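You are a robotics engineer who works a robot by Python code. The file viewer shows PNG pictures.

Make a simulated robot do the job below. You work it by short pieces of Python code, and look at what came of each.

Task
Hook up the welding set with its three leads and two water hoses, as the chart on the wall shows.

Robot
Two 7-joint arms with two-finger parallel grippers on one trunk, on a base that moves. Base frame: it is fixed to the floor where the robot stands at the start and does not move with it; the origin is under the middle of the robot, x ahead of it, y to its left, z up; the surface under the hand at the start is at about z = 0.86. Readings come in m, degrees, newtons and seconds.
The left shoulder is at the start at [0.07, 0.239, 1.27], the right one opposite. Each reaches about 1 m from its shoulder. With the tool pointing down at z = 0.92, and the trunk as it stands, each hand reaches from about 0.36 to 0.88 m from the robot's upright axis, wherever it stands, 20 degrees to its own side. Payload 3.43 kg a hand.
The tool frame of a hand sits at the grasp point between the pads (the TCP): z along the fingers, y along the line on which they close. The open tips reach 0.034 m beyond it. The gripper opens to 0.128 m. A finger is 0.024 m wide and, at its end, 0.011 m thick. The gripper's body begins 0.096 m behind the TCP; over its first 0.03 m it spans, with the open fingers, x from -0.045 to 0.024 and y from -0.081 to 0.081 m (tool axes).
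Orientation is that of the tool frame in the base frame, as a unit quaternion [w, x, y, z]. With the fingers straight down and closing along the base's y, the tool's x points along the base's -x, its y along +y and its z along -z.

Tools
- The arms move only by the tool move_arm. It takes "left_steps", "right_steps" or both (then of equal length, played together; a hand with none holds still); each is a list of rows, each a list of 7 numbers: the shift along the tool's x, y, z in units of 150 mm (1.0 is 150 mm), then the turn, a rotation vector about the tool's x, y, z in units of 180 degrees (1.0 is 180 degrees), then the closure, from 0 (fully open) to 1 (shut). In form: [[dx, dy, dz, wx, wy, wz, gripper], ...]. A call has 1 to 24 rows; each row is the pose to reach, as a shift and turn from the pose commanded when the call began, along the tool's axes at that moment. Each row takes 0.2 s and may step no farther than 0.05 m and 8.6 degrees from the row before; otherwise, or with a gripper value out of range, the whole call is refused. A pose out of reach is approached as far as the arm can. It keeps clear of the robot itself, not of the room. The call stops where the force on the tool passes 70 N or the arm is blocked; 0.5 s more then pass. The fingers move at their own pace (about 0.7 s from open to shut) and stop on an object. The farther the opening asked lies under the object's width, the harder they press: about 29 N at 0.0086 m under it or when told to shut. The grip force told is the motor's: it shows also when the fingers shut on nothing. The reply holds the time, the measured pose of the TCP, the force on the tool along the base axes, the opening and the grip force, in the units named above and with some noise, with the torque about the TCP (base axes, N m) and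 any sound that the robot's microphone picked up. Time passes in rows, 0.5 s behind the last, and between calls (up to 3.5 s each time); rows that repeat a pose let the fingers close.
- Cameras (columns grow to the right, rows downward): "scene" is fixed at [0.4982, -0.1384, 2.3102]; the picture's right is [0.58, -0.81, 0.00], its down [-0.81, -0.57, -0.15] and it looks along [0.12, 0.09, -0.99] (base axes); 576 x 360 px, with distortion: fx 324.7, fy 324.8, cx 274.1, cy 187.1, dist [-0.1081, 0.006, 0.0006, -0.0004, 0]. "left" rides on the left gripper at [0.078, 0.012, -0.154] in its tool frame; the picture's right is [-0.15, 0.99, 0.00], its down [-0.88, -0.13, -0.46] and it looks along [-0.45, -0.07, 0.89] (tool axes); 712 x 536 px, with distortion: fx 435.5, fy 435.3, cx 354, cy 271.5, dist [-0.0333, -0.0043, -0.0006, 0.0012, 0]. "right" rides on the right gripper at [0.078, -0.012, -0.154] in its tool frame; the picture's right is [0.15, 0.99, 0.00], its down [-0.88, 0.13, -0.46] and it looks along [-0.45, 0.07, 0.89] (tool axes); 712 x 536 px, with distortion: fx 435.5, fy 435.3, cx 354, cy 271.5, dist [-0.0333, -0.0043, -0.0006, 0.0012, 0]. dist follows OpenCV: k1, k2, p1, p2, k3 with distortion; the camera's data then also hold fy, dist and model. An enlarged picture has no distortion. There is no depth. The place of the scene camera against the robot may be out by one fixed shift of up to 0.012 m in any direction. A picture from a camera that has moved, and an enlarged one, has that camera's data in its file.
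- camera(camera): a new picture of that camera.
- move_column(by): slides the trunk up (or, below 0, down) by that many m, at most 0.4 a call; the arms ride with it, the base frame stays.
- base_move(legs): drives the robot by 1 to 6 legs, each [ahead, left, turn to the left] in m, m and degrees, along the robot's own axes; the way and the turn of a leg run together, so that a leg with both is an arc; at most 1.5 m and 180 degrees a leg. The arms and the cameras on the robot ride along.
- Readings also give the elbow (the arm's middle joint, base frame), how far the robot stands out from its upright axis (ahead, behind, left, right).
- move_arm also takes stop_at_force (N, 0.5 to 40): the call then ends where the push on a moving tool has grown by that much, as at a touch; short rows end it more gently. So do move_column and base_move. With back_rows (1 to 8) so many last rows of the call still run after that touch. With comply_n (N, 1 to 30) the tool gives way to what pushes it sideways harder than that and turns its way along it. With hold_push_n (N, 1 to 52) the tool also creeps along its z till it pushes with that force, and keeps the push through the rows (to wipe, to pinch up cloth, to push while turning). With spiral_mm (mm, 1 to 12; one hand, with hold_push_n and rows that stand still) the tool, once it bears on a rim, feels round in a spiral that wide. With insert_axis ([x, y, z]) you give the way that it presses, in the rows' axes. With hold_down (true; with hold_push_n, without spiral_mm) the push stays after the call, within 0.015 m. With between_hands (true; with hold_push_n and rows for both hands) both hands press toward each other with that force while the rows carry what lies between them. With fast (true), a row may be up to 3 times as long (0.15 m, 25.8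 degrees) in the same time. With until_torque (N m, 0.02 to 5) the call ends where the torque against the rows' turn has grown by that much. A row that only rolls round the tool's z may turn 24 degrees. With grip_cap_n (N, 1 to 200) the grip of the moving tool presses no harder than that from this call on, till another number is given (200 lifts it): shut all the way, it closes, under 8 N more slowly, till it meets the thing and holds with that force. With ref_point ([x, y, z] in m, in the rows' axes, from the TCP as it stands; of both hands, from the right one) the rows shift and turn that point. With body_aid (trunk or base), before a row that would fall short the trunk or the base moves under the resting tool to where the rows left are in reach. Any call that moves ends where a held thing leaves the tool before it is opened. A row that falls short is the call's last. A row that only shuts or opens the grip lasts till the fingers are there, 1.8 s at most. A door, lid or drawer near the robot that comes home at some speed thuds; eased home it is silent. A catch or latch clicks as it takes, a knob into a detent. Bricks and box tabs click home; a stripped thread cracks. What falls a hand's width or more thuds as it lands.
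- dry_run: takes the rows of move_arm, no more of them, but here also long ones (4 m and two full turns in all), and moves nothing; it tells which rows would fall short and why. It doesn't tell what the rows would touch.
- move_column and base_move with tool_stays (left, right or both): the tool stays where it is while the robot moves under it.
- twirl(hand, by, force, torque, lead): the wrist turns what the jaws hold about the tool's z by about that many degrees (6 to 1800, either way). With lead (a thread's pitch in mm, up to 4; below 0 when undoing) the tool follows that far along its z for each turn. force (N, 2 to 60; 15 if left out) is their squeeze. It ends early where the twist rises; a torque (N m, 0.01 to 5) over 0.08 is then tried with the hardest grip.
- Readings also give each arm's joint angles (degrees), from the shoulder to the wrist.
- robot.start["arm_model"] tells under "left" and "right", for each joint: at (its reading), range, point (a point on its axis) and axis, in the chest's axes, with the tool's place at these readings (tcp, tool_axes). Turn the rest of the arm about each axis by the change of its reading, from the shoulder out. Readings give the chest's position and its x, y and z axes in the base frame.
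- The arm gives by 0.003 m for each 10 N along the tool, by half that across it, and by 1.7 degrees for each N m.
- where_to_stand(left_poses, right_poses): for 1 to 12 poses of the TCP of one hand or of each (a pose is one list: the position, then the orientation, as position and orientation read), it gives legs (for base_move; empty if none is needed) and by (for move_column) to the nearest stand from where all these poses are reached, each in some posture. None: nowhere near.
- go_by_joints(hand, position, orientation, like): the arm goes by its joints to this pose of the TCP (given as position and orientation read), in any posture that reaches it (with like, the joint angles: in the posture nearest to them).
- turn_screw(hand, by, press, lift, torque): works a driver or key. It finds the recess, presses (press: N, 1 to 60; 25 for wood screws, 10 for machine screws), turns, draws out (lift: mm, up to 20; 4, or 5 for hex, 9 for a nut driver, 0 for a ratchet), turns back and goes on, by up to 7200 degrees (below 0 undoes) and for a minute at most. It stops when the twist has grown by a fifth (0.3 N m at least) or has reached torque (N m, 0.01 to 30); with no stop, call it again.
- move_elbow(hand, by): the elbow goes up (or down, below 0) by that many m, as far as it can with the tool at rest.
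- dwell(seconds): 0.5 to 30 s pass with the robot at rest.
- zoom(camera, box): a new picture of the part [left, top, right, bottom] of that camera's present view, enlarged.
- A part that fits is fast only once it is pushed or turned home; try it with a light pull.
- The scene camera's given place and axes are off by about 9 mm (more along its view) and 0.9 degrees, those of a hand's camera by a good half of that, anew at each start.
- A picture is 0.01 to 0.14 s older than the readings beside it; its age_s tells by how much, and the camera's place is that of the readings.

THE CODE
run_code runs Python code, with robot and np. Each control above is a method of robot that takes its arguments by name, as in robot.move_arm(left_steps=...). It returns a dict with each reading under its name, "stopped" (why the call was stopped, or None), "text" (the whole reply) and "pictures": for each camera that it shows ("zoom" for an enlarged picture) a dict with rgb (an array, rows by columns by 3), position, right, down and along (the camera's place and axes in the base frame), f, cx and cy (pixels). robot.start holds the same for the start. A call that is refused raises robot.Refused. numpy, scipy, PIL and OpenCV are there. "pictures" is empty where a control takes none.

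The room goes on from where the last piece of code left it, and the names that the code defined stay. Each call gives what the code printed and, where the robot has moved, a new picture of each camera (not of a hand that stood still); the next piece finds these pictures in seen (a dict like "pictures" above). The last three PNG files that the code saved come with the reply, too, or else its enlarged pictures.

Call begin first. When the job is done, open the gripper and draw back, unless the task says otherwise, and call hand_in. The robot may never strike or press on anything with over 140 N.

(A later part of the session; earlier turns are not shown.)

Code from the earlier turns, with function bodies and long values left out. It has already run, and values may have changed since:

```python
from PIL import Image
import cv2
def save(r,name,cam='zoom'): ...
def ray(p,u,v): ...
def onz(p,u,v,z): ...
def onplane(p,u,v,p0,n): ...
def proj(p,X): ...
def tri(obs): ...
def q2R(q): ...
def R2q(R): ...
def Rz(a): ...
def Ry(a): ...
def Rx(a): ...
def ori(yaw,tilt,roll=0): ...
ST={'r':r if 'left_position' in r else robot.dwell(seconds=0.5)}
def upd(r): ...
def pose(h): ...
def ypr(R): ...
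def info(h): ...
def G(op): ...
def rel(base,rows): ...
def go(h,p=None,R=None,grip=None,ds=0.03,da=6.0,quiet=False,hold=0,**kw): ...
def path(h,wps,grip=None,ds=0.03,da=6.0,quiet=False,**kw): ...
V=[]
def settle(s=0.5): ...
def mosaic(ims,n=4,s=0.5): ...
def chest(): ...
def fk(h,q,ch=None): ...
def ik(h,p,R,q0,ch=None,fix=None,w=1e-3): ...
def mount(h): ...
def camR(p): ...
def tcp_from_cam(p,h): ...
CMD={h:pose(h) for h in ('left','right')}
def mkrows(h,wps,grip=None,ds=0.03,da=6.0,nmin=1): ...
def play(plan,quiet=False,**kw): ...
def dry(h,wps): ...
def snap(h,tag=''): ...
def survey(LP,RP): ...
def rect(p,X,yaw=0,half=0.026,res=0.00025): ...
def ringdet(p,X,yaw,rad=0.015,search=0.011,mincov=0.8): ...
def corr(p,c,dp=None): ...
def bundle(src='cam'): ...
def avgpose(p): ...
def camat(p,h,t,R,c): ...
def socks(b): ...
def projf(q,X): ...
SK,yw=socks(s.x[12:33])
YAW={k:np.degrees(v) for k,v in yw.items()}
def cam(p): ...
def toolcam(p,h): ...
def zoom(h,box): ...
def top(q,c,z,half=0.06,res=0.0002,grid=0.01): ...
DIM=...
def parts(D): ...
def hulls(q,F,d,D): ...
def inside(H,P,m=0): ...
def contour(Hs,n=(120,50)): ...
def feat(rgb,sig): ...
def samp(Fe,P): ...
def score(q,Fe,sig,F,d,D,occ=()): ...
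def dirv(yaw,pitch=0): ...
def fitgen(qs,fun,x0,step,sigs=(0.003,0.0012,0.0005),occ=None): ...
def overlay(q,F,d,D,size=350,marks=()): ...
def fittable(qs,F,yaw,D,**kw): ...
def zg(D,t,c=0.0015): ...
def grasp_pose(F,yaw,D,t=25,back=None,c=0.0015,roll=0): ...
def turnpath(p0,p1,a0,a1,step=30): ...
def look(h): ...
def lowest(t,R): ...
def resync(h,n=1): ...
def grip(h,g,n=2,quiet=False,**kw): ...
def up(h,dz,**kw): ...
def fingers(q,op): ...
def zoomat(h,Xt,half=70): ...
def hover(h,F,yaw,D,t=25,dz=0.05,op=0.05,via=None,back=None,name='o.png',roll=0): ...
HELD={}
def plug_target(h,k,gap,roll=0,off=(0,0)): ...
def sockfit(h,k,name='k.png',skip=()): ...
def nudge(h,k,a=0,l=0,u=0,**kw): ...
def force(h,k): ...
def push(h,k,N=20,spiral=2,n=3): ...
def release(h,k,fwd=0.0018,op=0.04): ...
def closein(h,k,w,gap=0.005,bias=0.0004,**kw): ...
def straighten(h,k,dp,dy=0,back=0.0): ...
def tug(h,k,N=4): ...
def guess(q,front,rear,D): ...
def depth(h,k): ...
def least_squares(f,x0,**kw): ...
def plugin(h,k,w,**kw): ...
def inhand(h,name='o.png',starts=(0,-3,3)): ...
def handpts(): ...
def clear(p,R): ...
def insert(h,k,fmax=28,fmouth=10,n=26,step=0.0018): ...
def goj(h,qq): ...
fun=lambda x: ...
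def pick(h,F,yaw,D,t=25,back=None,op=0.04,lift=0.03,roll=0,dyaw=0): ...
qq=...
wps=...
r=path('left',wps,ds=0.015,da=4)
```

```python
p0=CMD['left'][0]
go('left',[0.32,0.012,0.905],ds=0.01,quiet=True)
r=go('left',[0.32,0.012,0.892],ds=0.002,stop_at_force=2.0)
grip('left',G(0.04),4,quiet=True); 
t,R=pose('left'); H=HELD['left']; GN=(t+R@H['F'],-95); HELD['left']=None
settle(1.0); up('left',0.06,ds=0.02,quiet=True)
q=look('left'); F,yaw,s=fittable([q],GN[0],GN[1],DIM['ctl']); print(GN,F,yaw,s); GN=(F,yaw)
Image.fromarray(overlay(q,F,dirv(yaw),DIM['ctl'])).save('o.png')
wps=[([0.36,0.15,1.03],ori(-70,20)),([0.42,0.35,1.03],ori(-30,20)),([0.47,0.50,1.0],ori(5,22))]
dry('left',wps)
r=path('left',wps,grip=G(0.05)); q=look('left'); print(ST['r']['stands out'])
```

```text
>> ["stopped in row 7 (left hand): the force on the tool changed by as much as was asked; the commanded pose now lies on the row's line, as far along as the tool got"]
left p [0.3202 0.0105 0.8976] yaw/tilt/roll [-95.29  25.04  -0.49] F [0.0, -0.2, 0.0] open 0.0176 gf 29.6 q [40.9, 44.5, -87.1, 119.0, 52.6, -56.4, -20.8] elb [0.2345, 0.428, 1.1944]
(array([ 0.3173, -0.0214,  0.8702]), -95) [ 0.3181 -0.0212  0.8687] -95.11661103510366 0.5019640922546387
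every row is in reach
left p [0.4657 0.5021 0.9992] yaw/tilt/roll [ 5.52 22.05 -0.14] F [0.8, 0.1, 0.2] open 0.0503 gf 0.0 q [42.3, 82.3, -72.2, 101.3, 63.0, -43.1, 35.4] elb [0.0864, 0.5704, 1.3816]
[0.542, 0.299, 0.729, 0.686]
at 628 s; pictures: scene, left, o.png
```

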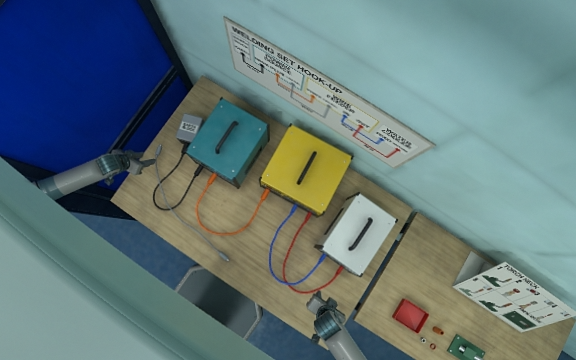

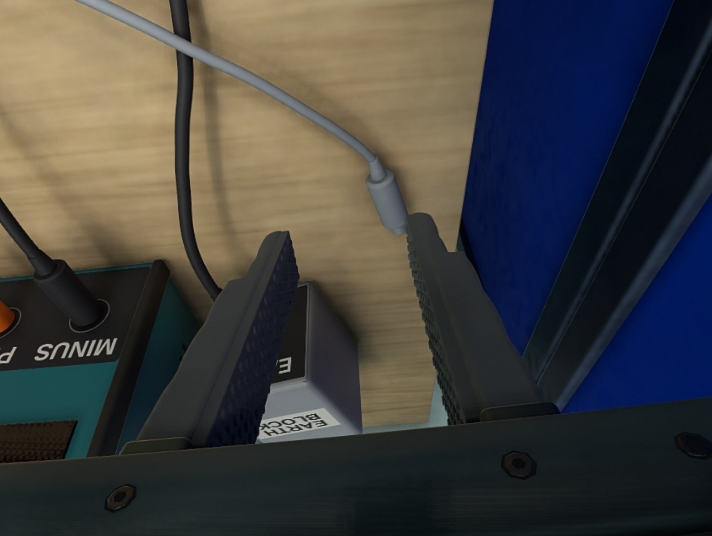

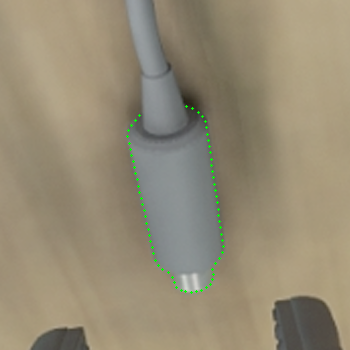

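```python
F,yaw=guess(q,(396,220),(381,180),DIM['ctl'])
F,yaw=hover('left',F,yaw,DIM['ctl'],dz=0.04,op=0.042,name='h.png'); print(ST['r']['stands out'])
x,s=fitgen([q,cam(V[-1])],lambda x:(x[:3],dirv(x[3],x[4]),DIM['ctl']),list(F)+[yaw,0],[.002,.002,.002,3,3],sigs=(0.0008,0.0004)); print(x,s)
pick('left',F,yaw,DIM['ctl'],op=0.04,lift=0.03)
resync('right')
path('right',turnpath(CMD['right'][0],[0.36,-0.08,1.02],[0,10],[-70,20]),quiet=True)
Fn,yn=hover('right',GN[0],GN[1],DIM['ctl'],dz=0.04,op=0.042,name='h2.png')
```

```text
guess [0.551  0.5372 0.8687] 17.2 fit [0.5512 0.5367 0.8687] 17.0 0.51
left p [0.5133 0.5286 0.9372] yaw/tilt/roll [17.77 25.43 -0.36] F [-0.8, -0.6, 0.1] open 0.0424 gf 0.1 q [39.7, 72.6, -71.1, 87.6, 54.8, -40.4, 47.7] elb [0.1268, 0.5494, 1.3255]
!! off target left 0.0057 0.8
plug [0.5526 0.5363 0.8687] 17.3 0.56
[0.598, 0.299, 0.708, 0.686]
[ 0.5515  0.5363  0.8695 17.3199  1.1789] 0.5017685890197754
!! off target left 0.005 0.5
  >> ["stopped in row 7 (left hand): the force on the tool changed by as much as was asked; the commanded pose now lies on the row's line, as far along as the tool got"]
lowest 0.8608
plug [0.5524 0.5376 0.8687] 17.3 0.53
left p [0.5163 0.5284 0.8969] yaw/tilt/roll [17.73 25.23 -0.2 ] F [-0.9, -0.7, 1.9] open 0.0173 gf 28.8 q [37.4, 69.0, -71.3, 82.3, 53.4, -37.2, 47.4] elb [0.1368, 0.5375, 1.3012]
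in hand: slide mm -0.3 pitch down -1.1 y mm 0.3 yaw 0.0 score 0.59 [-0.0205  0.0003  0.0403] [-0.9119  0.0005  0.4103]
right p [0.3207 0.0128 0.9363] yaw/tilt/roll [-94.98  24.92   0.02] F [0.0, 0.1, -0.3] open 0.0416 gf 0.0 q [63.8, -12.0, -109.7, 86.3, -106.8, 99.2, 20.7] elb [0.3866, -0.2092, 1.2504]
plug [ 0.3194 -0.0212  0.8687] -94.8 0.5
at 642 s; pictures: scene, right, left, h.png, o.png, h2.png
```

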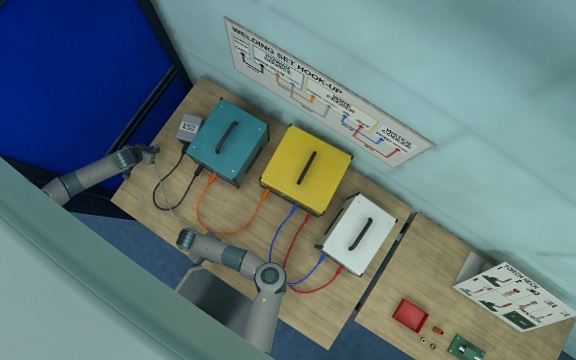

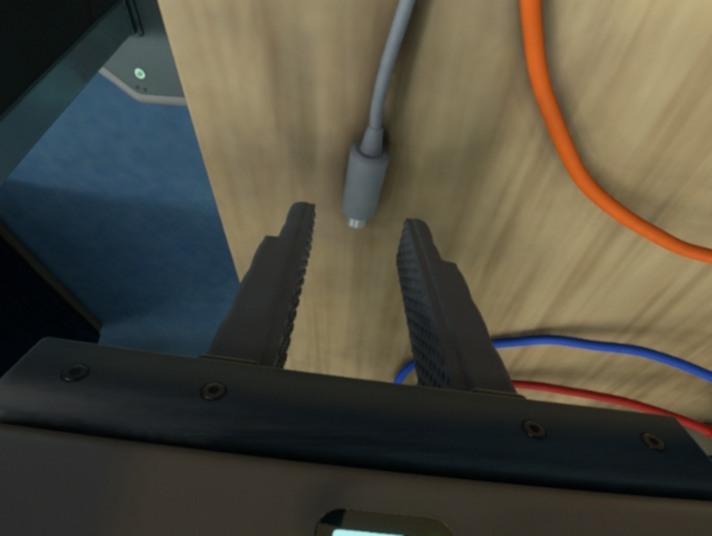

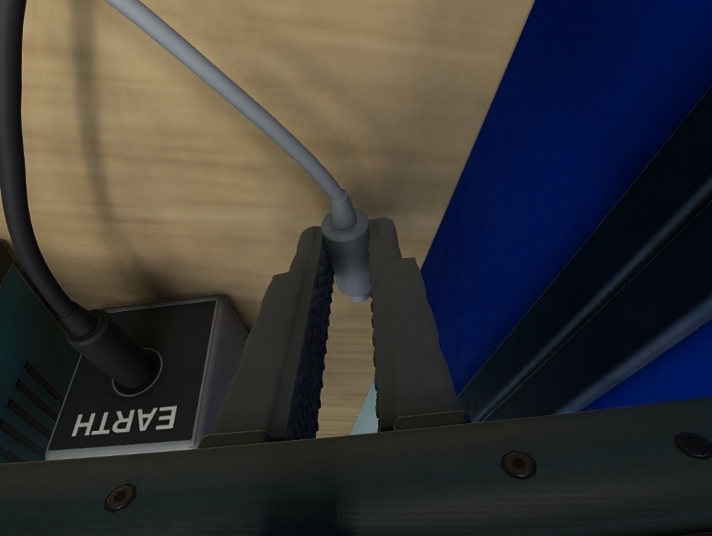

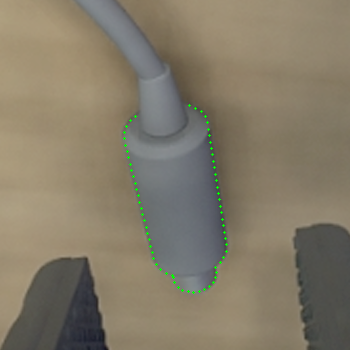

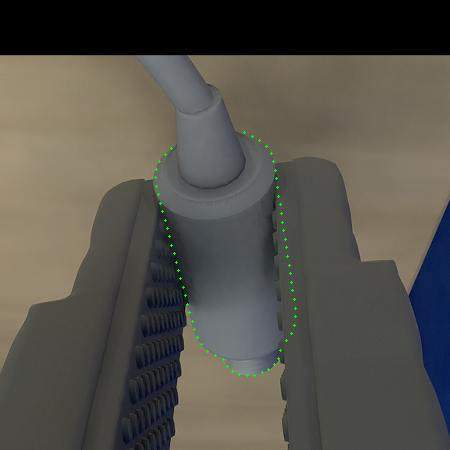

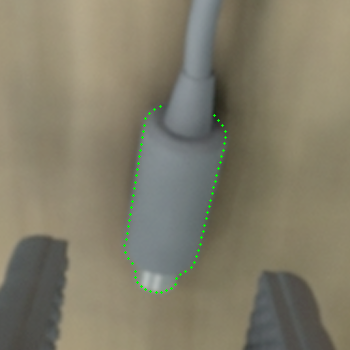

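```python
if pick('right',Fn,yn,DIM['ctl'],op=0.04,lift=0.03):
    pl,Rl=plug_target('left','PSC',0.035); print(pl)
    LW=[([0.47,0.47,1.0],ori(14,25)),([0.46,0.34,1.07],ori(8,22)),([0.47,0.20,1.07],ori(3.5,22)),([0.49,0.165,0.99],Rl)]
    RW=[([0.33,0.01,0.99],ori(-85,25)),([0.42,-0.06,1.07],ori(-45,22)),([0.52,-0.11,1.07],ori(0,22)),([0.54,-0.11,1.0],ori(6,25))]
    for l,rr in zip(LW,RW):
        a=mkrows('left',[l],ds=0.015,da=4);b=mkrows('right',[rr],ds=0.015,da=4); n=max(len(a),len(b))
        r=play({'left':mkrows('left',[l],nmin=n),'right':mkrows('right',[rr],nmin=n)})
        if r['bad']: break
```

```text
>> ["stopped in row 7 (right hand): the force on the tool changed by as much as was asked; the commanded pose now lies on the row's line, as far along as the tool got"]
lowest 0.8597
plug [ 0.3192 -0.0202  0.8687] -94.6 0.48
right p [0.3224 0.0121 0.8969] yaw/tilt/roll [-94.95  24.93  -0.15] F [0.5, 0.1, 1.0] open 0.0173 gf 28.9 q [60.9, -12.8, -112.4, 80.9, -109.3, 95.8, 17.8] elb [0.3713, -0.2069, 1.231]
in hand: slide mm -0.5 pitch down -0.5 y mm 0.6 yaw 0.4 score 0.52 [-0.0184  0.0007  0.038 ] [-0.9113  0.0068  0.4117]
[0.5164 0.1585 0.9394]
left p [0.4689 0.471  1.0002] yaw/tilt/roll [14.04 25.   -0.17] F [0.4, -0.6, -0.9] open 0.0173 gf 29.1 q [38.3, 80.3, -68.1, 107.8, 49.3, -48.6, 56.7] elb [0.0949, 0.5673, 1.3682]
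right p [0.3288 0.0101 0.9906] yaw/tilt/roll [-84.89  25.52   0.17] F [-0.4, 0.5, 0.4] open 0.0173 gf 29.0 q [69.7, -12.2, -108.6, 93.1, -104.5, 102.3, 15.6] elb [0.4016, -0.2065, 1.2881]
left p [0.4606 0.3412 1.0704] yaw/tilt/roll [ 7.99 21.82 -0.26] F [0.4, 1.1, -1.0] open 0.0173 gf 28.7 q [44.6, 75.0, -63.7, 125.1, 51.4, -70.2, 61.6] elb [0.1275, 0.5589, 1.3509]
right p [ 0.4198 -0.0606  1.0713] yaw/tilt/roll [-44.97  22.09  -0.34] F [0.3, 0.6, -1.0] open 0.0173 gf 29.1 q [84.7, 1.5, -109.1, 111.2, -110.6, 94.7, -21.7] elb [0.4471, -0.311, 1.3919]
left p [0.4698 0.1988 1.0703] yaw/tilt/roll [ 3.69 21.8  -0.36] F [-0.3, -0.5, -0.5] open 0.0173 gf 28.7 q [49.2, 57.4, -67.0, 130.3, 45.3, -86.4, 71.2] elb [0.2246, 0.4939, 1.283]
right p [ 0.519  -0.1102  1.0712] yaw/tilt/roll [ 0.19 22.03 -0.39] F [-0.7, -0.3, -0.1] open 0.0173 gf 28.5 q [91.5, 15.4, -116.5, 112.7, -122.7, 70.9, -72.2] elb [0.4405, -0.4144, 1.435]
left p [0.4895 0.1643 0.9921] yaw/tilt/roll [ 3.65 24.15 -0.08] F [-0.8, 0.6, -0.2] open 0.0173 gf 28.9 q [43.7, 50.0, -71.6, 122.0, 32.9, -81.5, 73.0] elb [0.234, 0.4549, 1.2326]
right p [ 0.5413 -0.1099  1.0016] yaw/tilt/roll [ 5.85 25.21  0.1 ] F [0.8, 0.0, -0.4] open 0.0173 gf 29.1 q [84.8, 15.1, -120.6, 106.3, -133.6, 64.4, -76.1] elb [0.4362, -0.4132, 1.3859]
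at 661 s; pictures: scene, right, left, o.png
```

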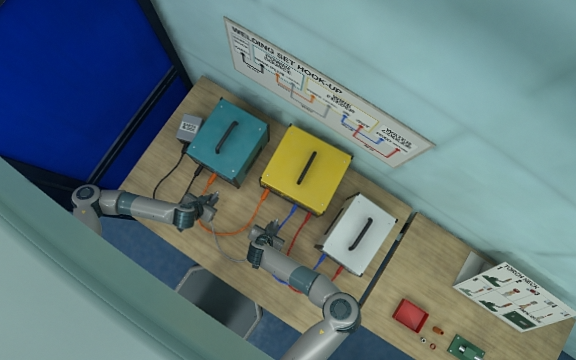

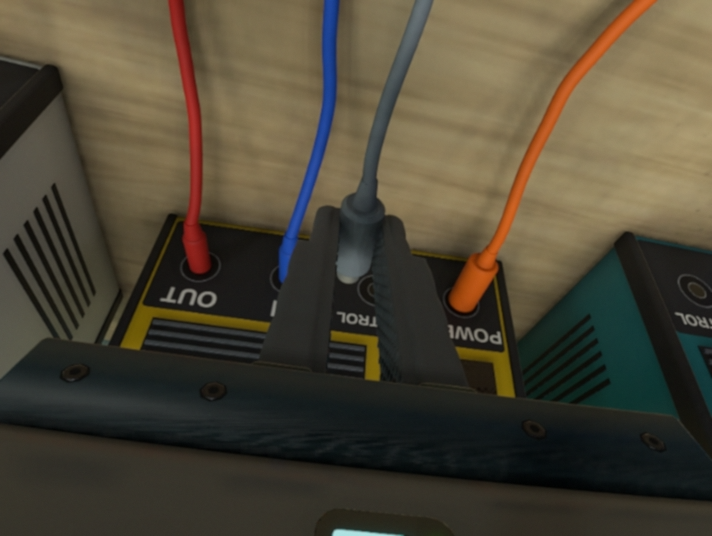

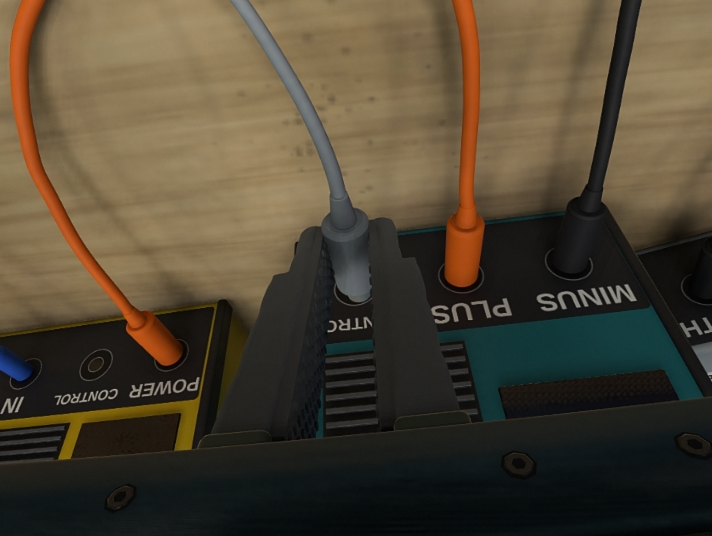

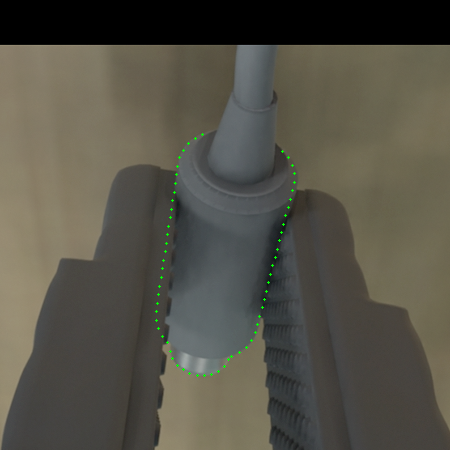

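```python
DIM['ctl']['r']=0.0096
go('left',pl,Rl,ds=0.012,hold=1)
settle(); inhand('left'); w=sockfit('left','PSC')
```

```text
left p [0.5152 0.1583 0.9407] yaw/tilt/roll [ 3.67 24.01 -0.2 ] F [-0.2, 0.5, -0.6] open 0.0173 gf 29.2 q [42.3, 46.2, -73.4, 112.5, 30.1, -75.3, 71.1] elb [0.2429, 0.4371, 1.2111]
in hand: slide mm -0.5 pitch down -1.3 y mm 0.2 yaw -0.1 score 0.63 [-0.0204  0.0002  0.0402] [-0.9133 -0.0009  0.4073]
socket shift mm [-0.7  0.6 -0.2 -0.1] pts 105 inner 30
tip->socket mm (along,left,up) [36.   0.4 -1.1] plug yaw err 0.1 pitch 0.1
at 663 s; pictures: scene, left, o.png, k.png
```

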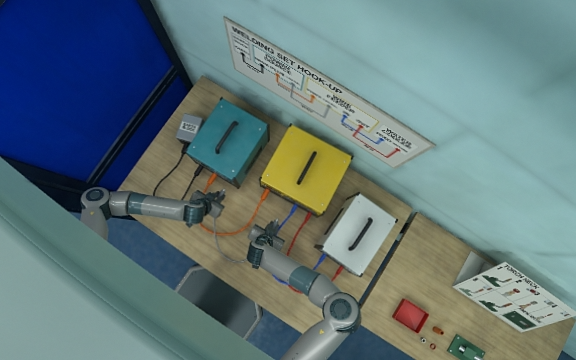

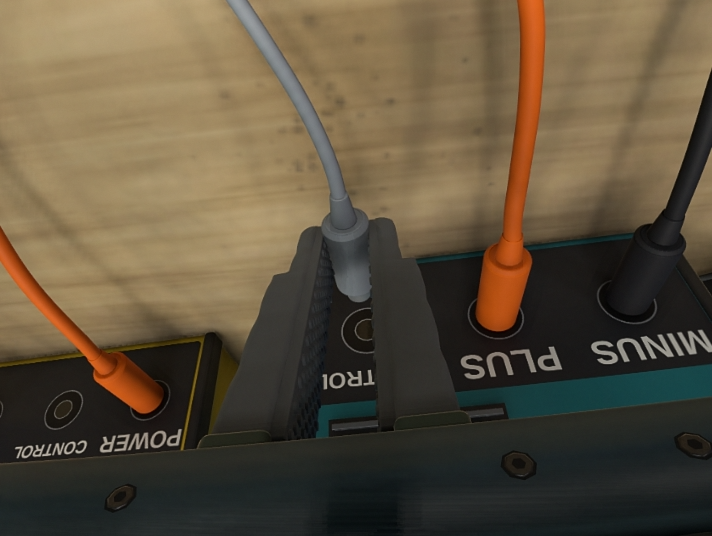

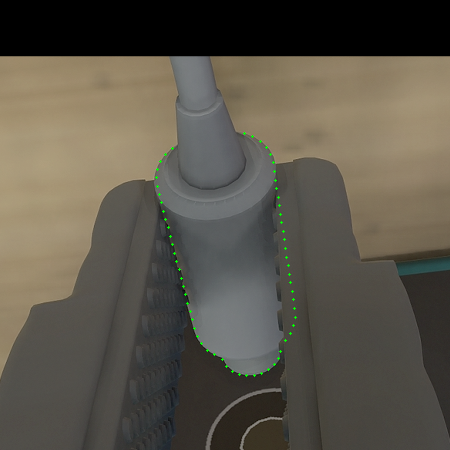

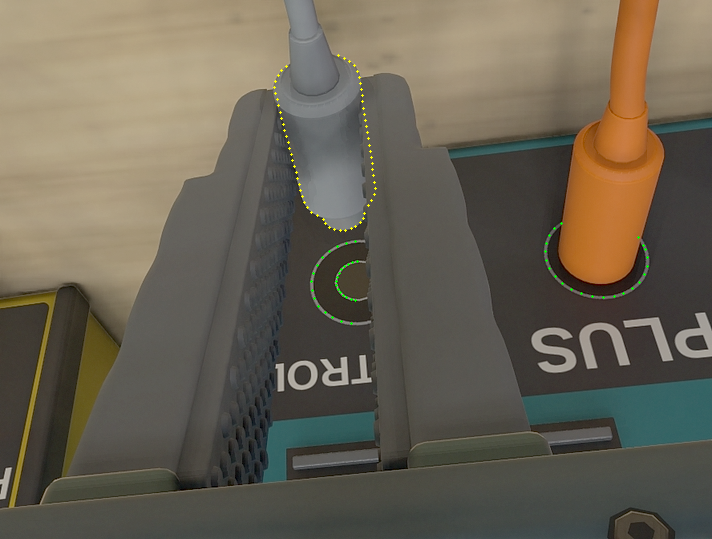

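```python
print(plugin('left','PSC',w,fmouth=12,step=0.0015))
```

```text
socket shift mm [ 0.2 -0.   0.4 -0.3] pts 75 inner 18
tip->socket mm (along,left,up) [ 4.4  0.3 -0.4] plug yaw err 0.1 pitch 0.1
0 [-0.9 -0.4  2. ] depth 0.5 []
1 [-2.3 -0.5  3.4] depth 0.6 []
2 [-3.1 -0.7  1.6] depth 1.0 []
3 [-4.5 -0.7  1.9] depth 1.9 []
4 [-4.2 -0.9  1.7] depth 3.1 []
5 [-5.4 -0.4  0.7] depth 4.6 []
6 [-8.  -1.4  0.5] depth 4.2 []
7 [-9.4 -0.3  1.2] depth 4.8 []
8 [-12.3  -0.6   1.6] depth 4.7 []
9 [-9.3 -0.3 -0.2] depth 10.2 ['heard: snap']
snap
start [-9.3 -0.6 -0.1]
 eased [-3.5 -0.4 -0.2]
 pull [-2.1  0.6 -1.8]
 pull [-1.6 -0.4 -2.4]
 pull [ 1.9 -1.2 -2.7]
 pull [ 2.6 -1.5 -3. ]
 pull [ 4.1 -0.8 -3.2]
socket shift mm [ 0.3 -0.3  0.2  0. ] pts 55 inner 0
tip->socket mm (along,left,up) [-8.9  0.1 -1. ] plug yaw err -0.0 pitch 0.2
True
at 690 s; pictures: scene, left, k1.png, k.png
```

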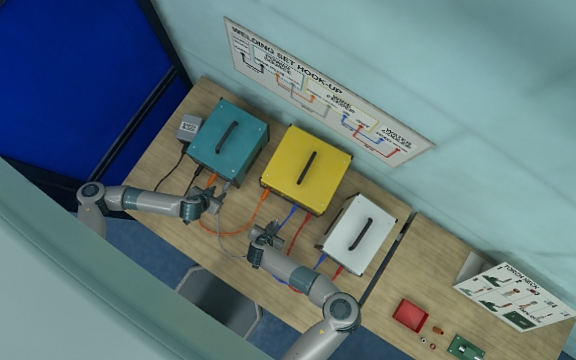

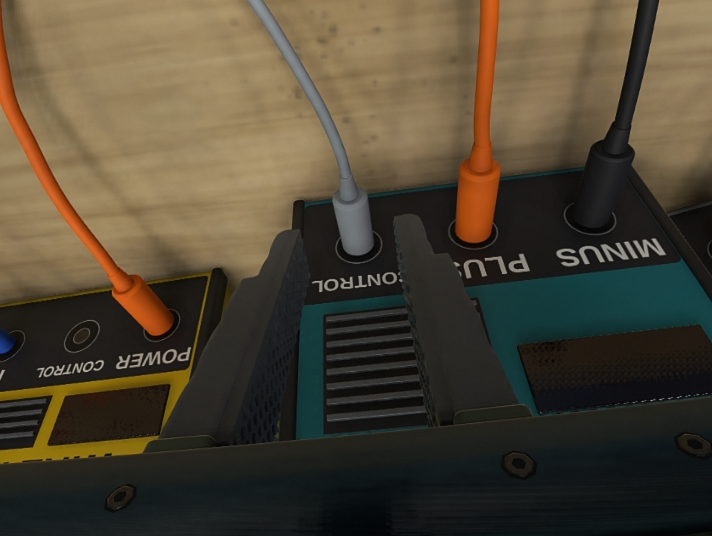

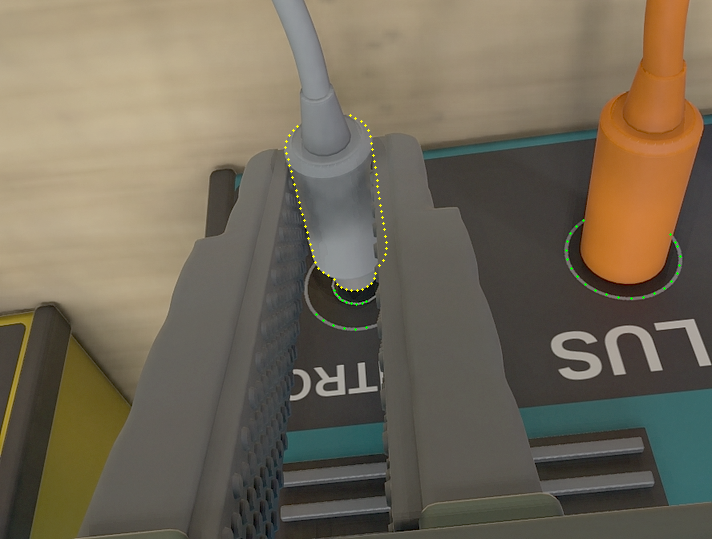

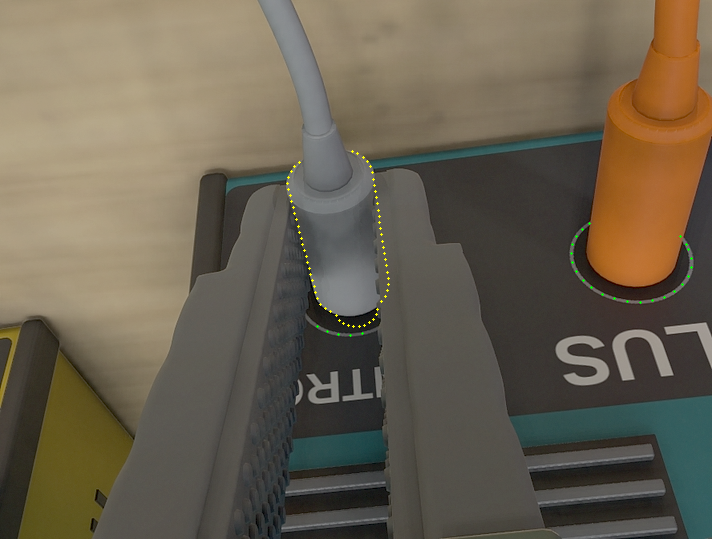

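```python
path('left',[([0.47,0.20,1.05],ori(0,18)),([0.46,0.28,1.10],ori(0,12))],quiet=True)
resync('right')
p,R=plug_target('right','WFC',0.035); print(p,clear(p,R))
path('right',[([0.57,-0.08,0.975],R),(p,R)],ds=0.012)
settle(); inhand('right'); w=sockfit('right','WFC')
```

```text
[ 0.5993 -0.0736  0.9379] {'PS': 0.106, 'WF': 0.071, 'WC': 0.144, 'EB': 0.384}
right p [ 0.5984 -0.0733  0.9381] yaw/tilt/roll [ 6.41 24.49 -0.34] F [-0.9, -0.9, -0.7] open 0.0173 gf 29.3 q [78.8, 7.9, -120.9, 85.9, -130.2, 55.9, -85.5] elb [0.4392, -0.3612, 1.3426]
in hand: slide mm -0.9 pitch down -1.2 y mm 0.6 yaw 0.1 score 0.55 [-0.0182  0.0006  0.0376] [-0.9162  0.0016  0.4007]
socket shift mm [-0.2  0.7  0.4 -0.2] pts 144 inner 45
tip->socket mm (along,left,up) [34.9  1.1  0.2] plug yaw err 0.2 pitch 0.9
at 696 s; pictures: scene, right, left, o.png, k.png
```

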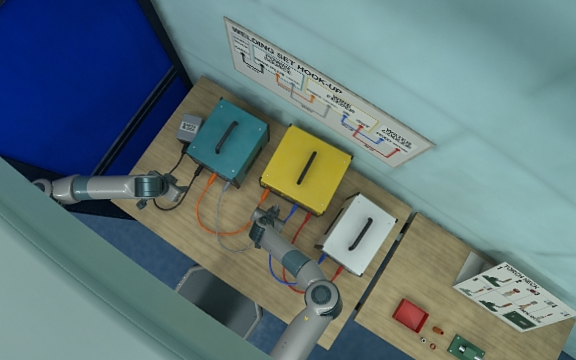

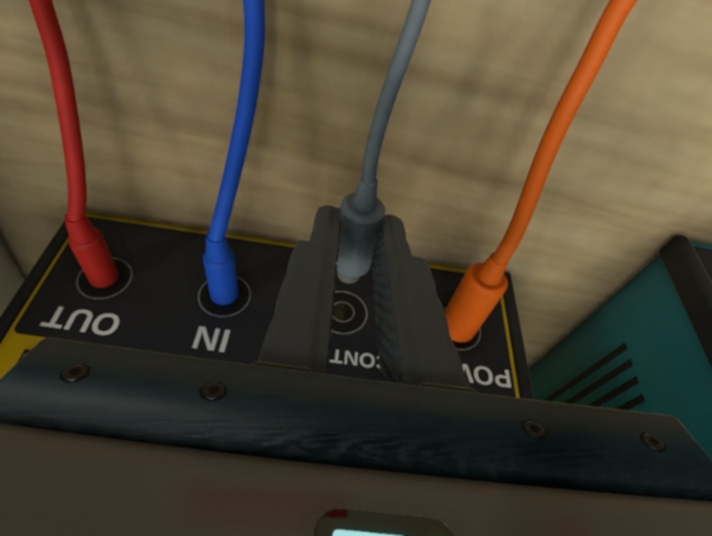

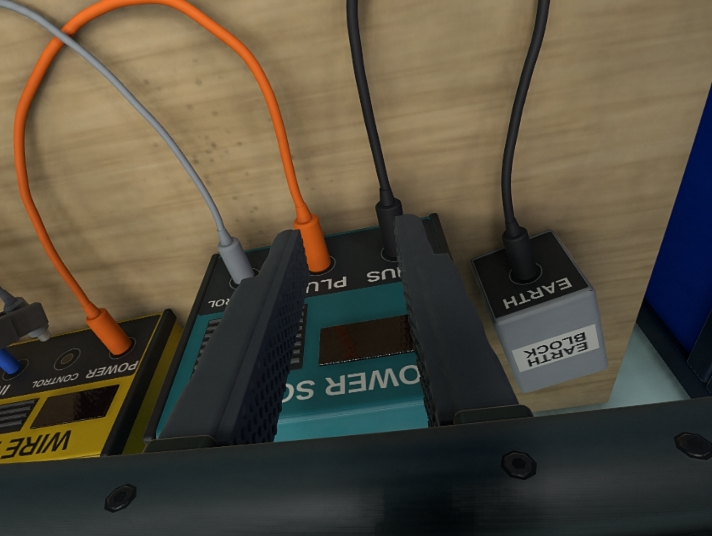

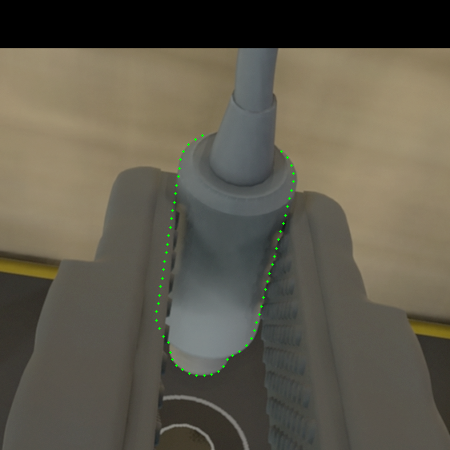

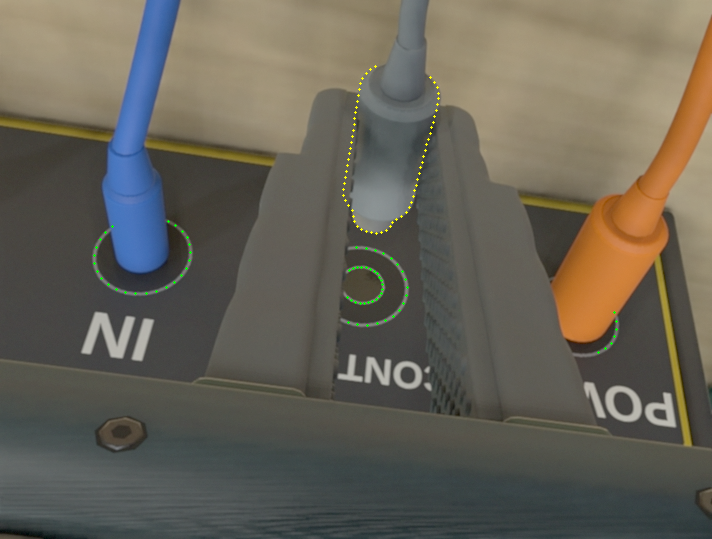

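```python
print(plugin('right','WFC',w,fmouth=12,step=0.0015))
```

```text
socket shift mm [-0.6  0.6 -0.3 -0.3] pts 111 inner 18
tip->socket mm (along,left,up) [ 5.7 -1.4 -0.7] plug yaw err 0.2 pitch 0.9
0 [-1.7  0.6  1.9] depth -0.9 []
1 [-2.1  1.5  0.7] depth -0.1 []
2 [-3.9  0.6  0.6] depth 1.1 []
3 [-4.   1.   0.7] depth 2.8 []
4 [-6.3  0.8  1.1] depth 3.2 []
5 [-8.1 -0.1  1.2] depth 3.9 []
6 [-8.9 -0.3  1.6] depth 4.1 []
7 [-11.9  -0.4   0.6] depth 4.7 []
8 [-13.3  -0.5   2.2] depth 5.1 []
9 [-9.2  0.2 -0.3] depth 9.5 ['heard: snap']
snap
start [-9.2  0.4 -0.3]
 eased [-4.   0.5 -1. ]
 pull [-1.7  0.2 -2.5]
 pull [-2.1 -0.7 -2.9]
 pull [ 1.8 -1.7 -2.7]
 pull [ 4.4 -1.1 -3.3]
socket shift mm [0.4 0.4 0.1 0. ] pts 101 inner 0
tip->socket mm (along,left,up) [-9.2  0.1 -1. ] plug yaw err 0.2 pitch 0.8
True
at 721 s; pictures: scene, right, k1.png, k.png
```

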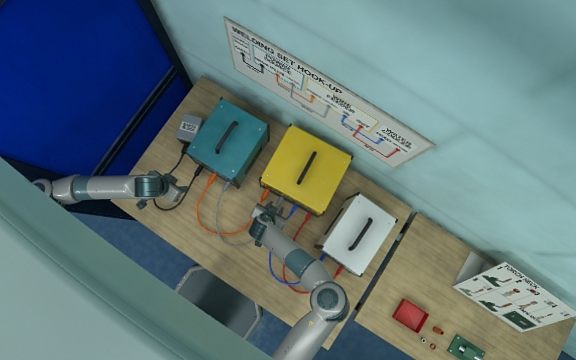

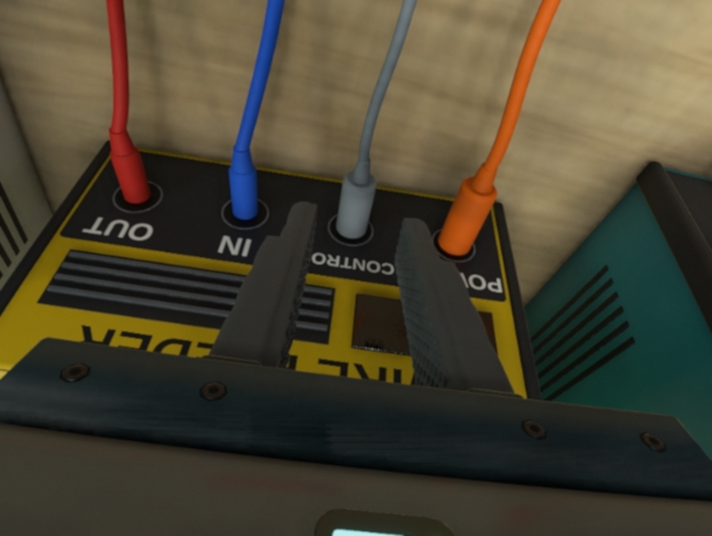

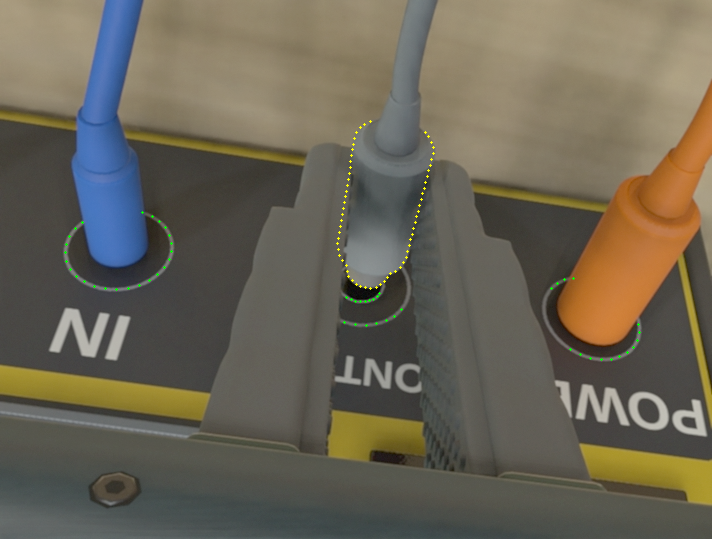

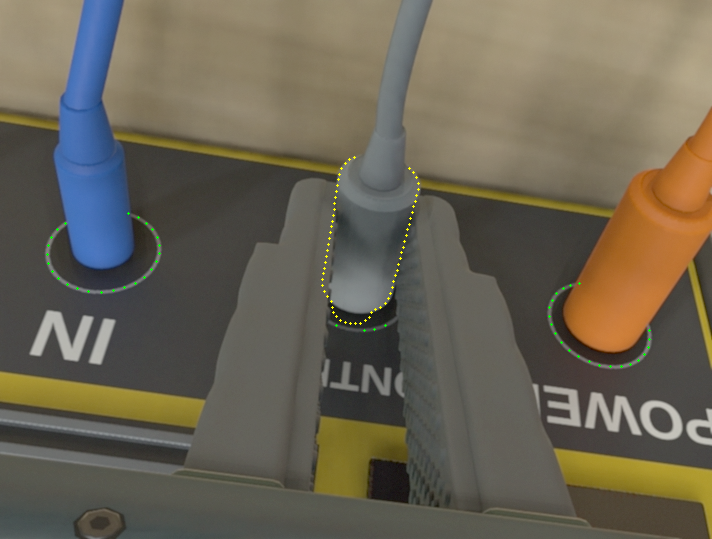

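```python
path('right',[([0.55,-0.10,1.08],ori(0,12)),([0.55,-0.12,1.19],ori(0,5))],quiet=True)
path('left',[([0.48,0.28,1.21],ori(0,3))],quiet=True)
play({'left':mkrows('left',[([0.635,0.29,1.21],ori(0,0))],grip=0.0),'right':mkrows('right',[([0.72,-0.11,1.19],ori(0,0))],grip=0.0)})
def shots(h,ks):
    q=look(h); out=[]
    for k in ks:
        u=projf(q,SK[k]-dirv(YAW[k])*0.015)[0]; p=zoom(h,[max(0,u[0]-59),max(0,u[1]-45),u[0]+59,u[1]+45]); im=p['rgb'][60:480,180:530].copy()
        im=np.clip(255*(im/255.)**0.7,0,255).astype(np.uint8); cv2.putText(im,k,(5,20),0,0.7,(255,255,255),2); out.append(im)
    return out
ims=shots('left',['EARTH','MINUS','PLUS','PSC'])+shots('right',['POWER','WFC','IN','OUT'])
go('right',[0.62,-0.40,1.19],ori(0,0))
ims+=shots('right',['FEED','RETURN'])
Image.fromarray(mosaic(ims,n=5,s=0.85)).save('m.png')
```

```text
left p [0.6357 0.2889 1.2095] yaw/tilt/roll [-0.23 -0.    0.11] F [-0.2, 0.3, 0.0] open 0.1281 gf 0.0 q [75.6, 45.6, -63.2, 81.8, 77.0, -104.3, 32.0] elb [0.3319, 0.4362, 1.3711]
right p [ 0.7181 -0.1095  1.1884] yaw/tilt/roll [ 0.23 -0.11  0.  ] F [-0.4, -0.7, 0.0] open 0.1278 gf 0.1 q [94.2, 3.3, -103.4, 48.5, -78.1, 82.8, -136.1] elb [0.449, -0.3203, 1.4632]
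right p [ 0.6186 -0.4022  1.1889] yaw/tilt/roll [0.23 0.   0.11] F [0.6, -0.9, -0.2] open 0.1278 gf 0.1 q [99.7, 43.7, -108.0, 88.3, -82.7, 78.9, -137.3] elb [0.3487, -0.6032, 1.4881]
at 732 s; pictures: scene, right, left, m.png
```

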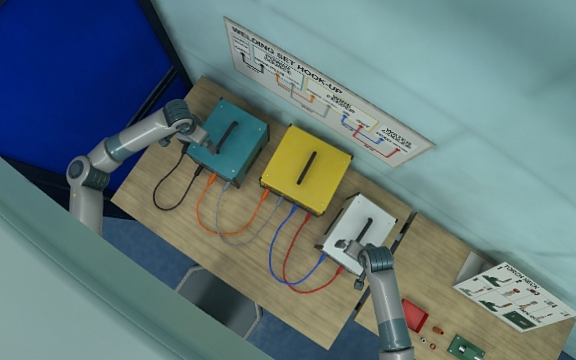

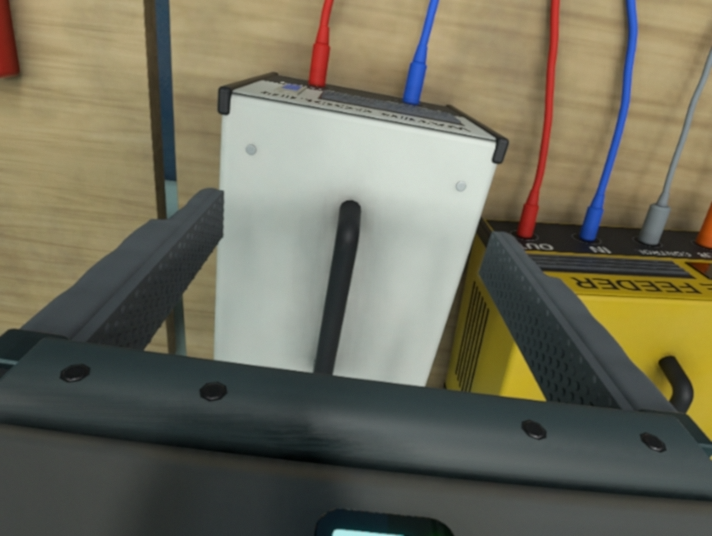

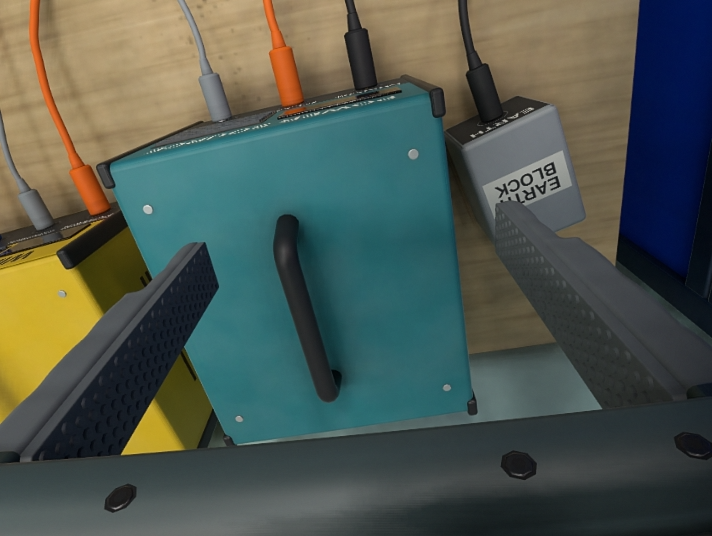

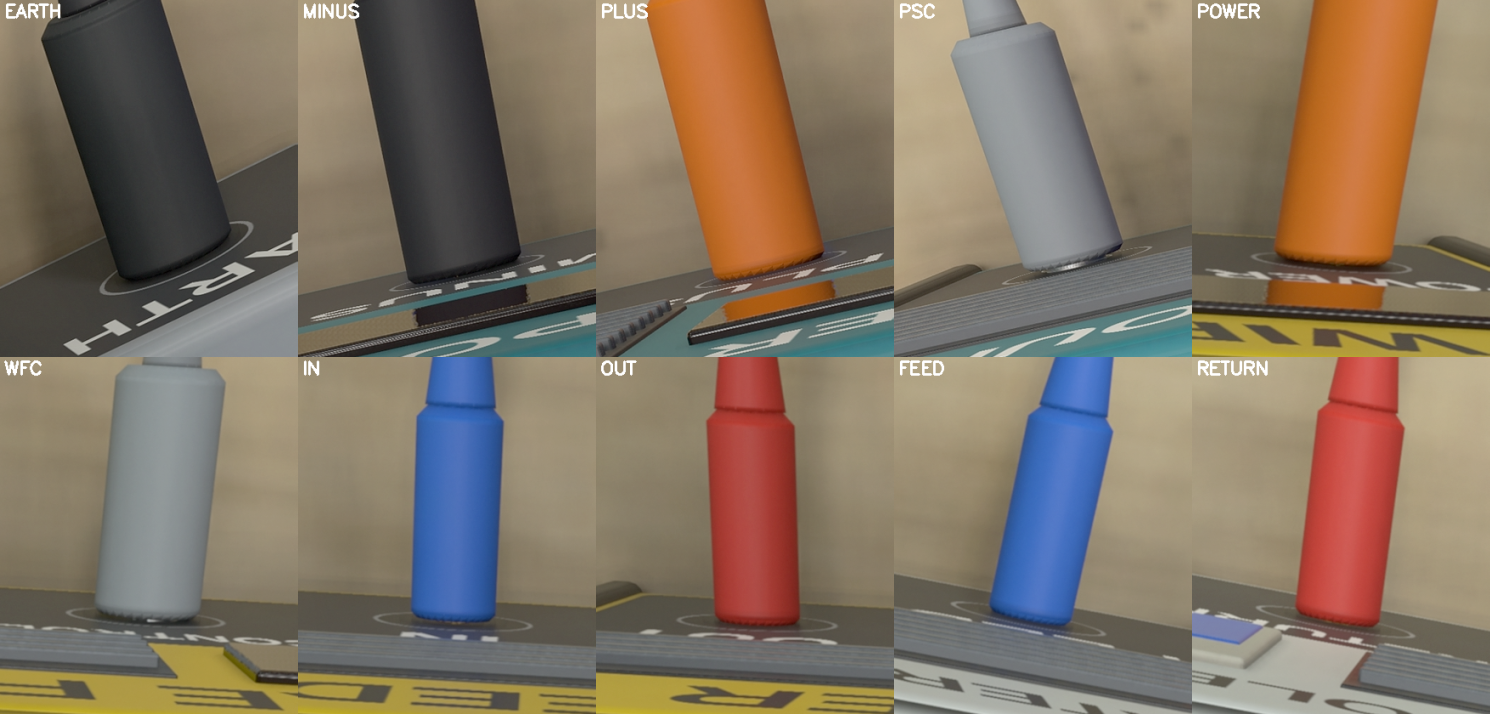

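```python
play({'left':mkrows('left',[([0.38,0.22,1.24],ori(0,0))],grip=0.0),'right':mkrows('right',[([0.38,-0.42,1.22],ori(0,0))],grip=0.0)})
r=settle(3.0); print([l for l in r['text'].split('\n') if 'heard' in l or 'stops' in l])
save(zoom('scene',[130,80,400,320]),'s1.png')
```

```text
left p [0.3801 0.2205 1.2405] yaw/tilt/roll [-0.23  0.11  0.11] F [-0.4, -0.3, 0.1] open 0.1281 gf 0.1 q [74.0, 62.8, -63.2, 134.8, 93.4, -104.0, 70.5] elb [0.2364, 0.5166, 1.3951]
right p [ 0.3776 -0.4226  1.219 ] yaw/tilt/roll [ 0.23 -0.11  0.11] F [0.5, -1.1, 0.0] open 0.1278 gf 0.2 q [107.6, 67.6, -108.3, 134.4, -86.8, 83.8, -114.5] elb [0.2074, -0.7128, 1.4898]
['stops so far: 1']
at 738 s; pictures: scene, right, left, s1.png
```

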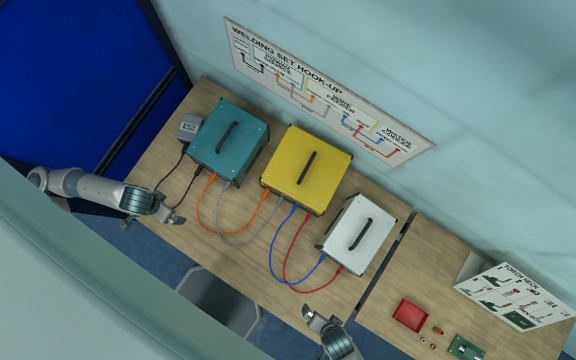

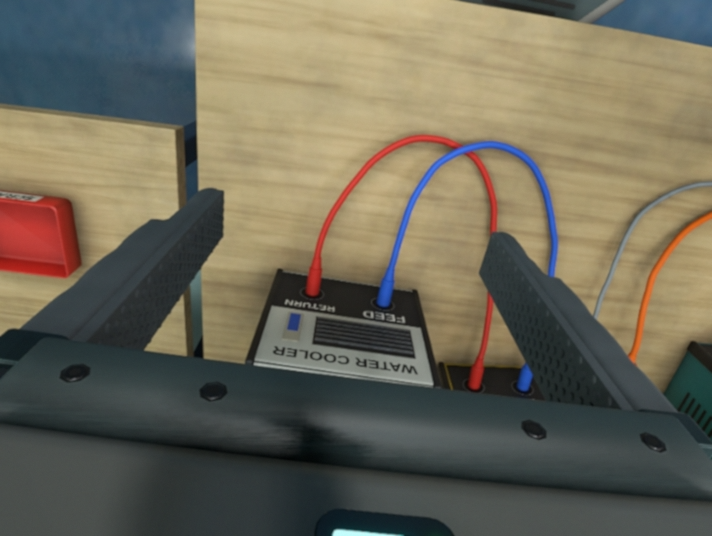

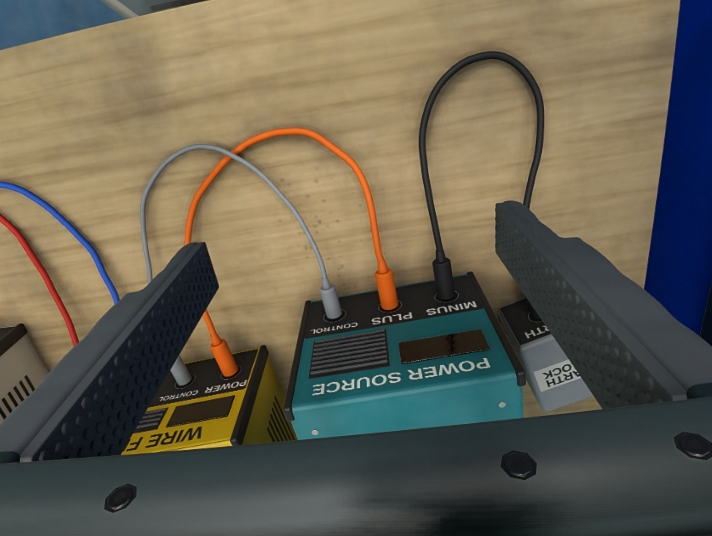

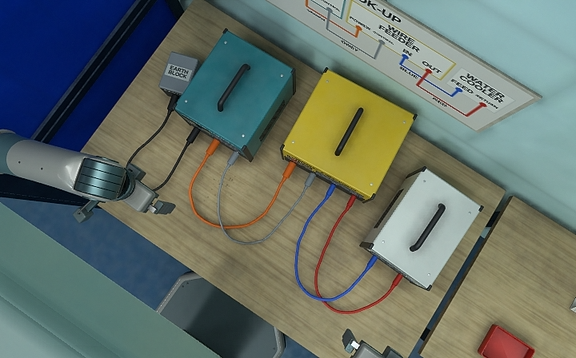

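Request:
hand_in()

```text
Handed in.
```

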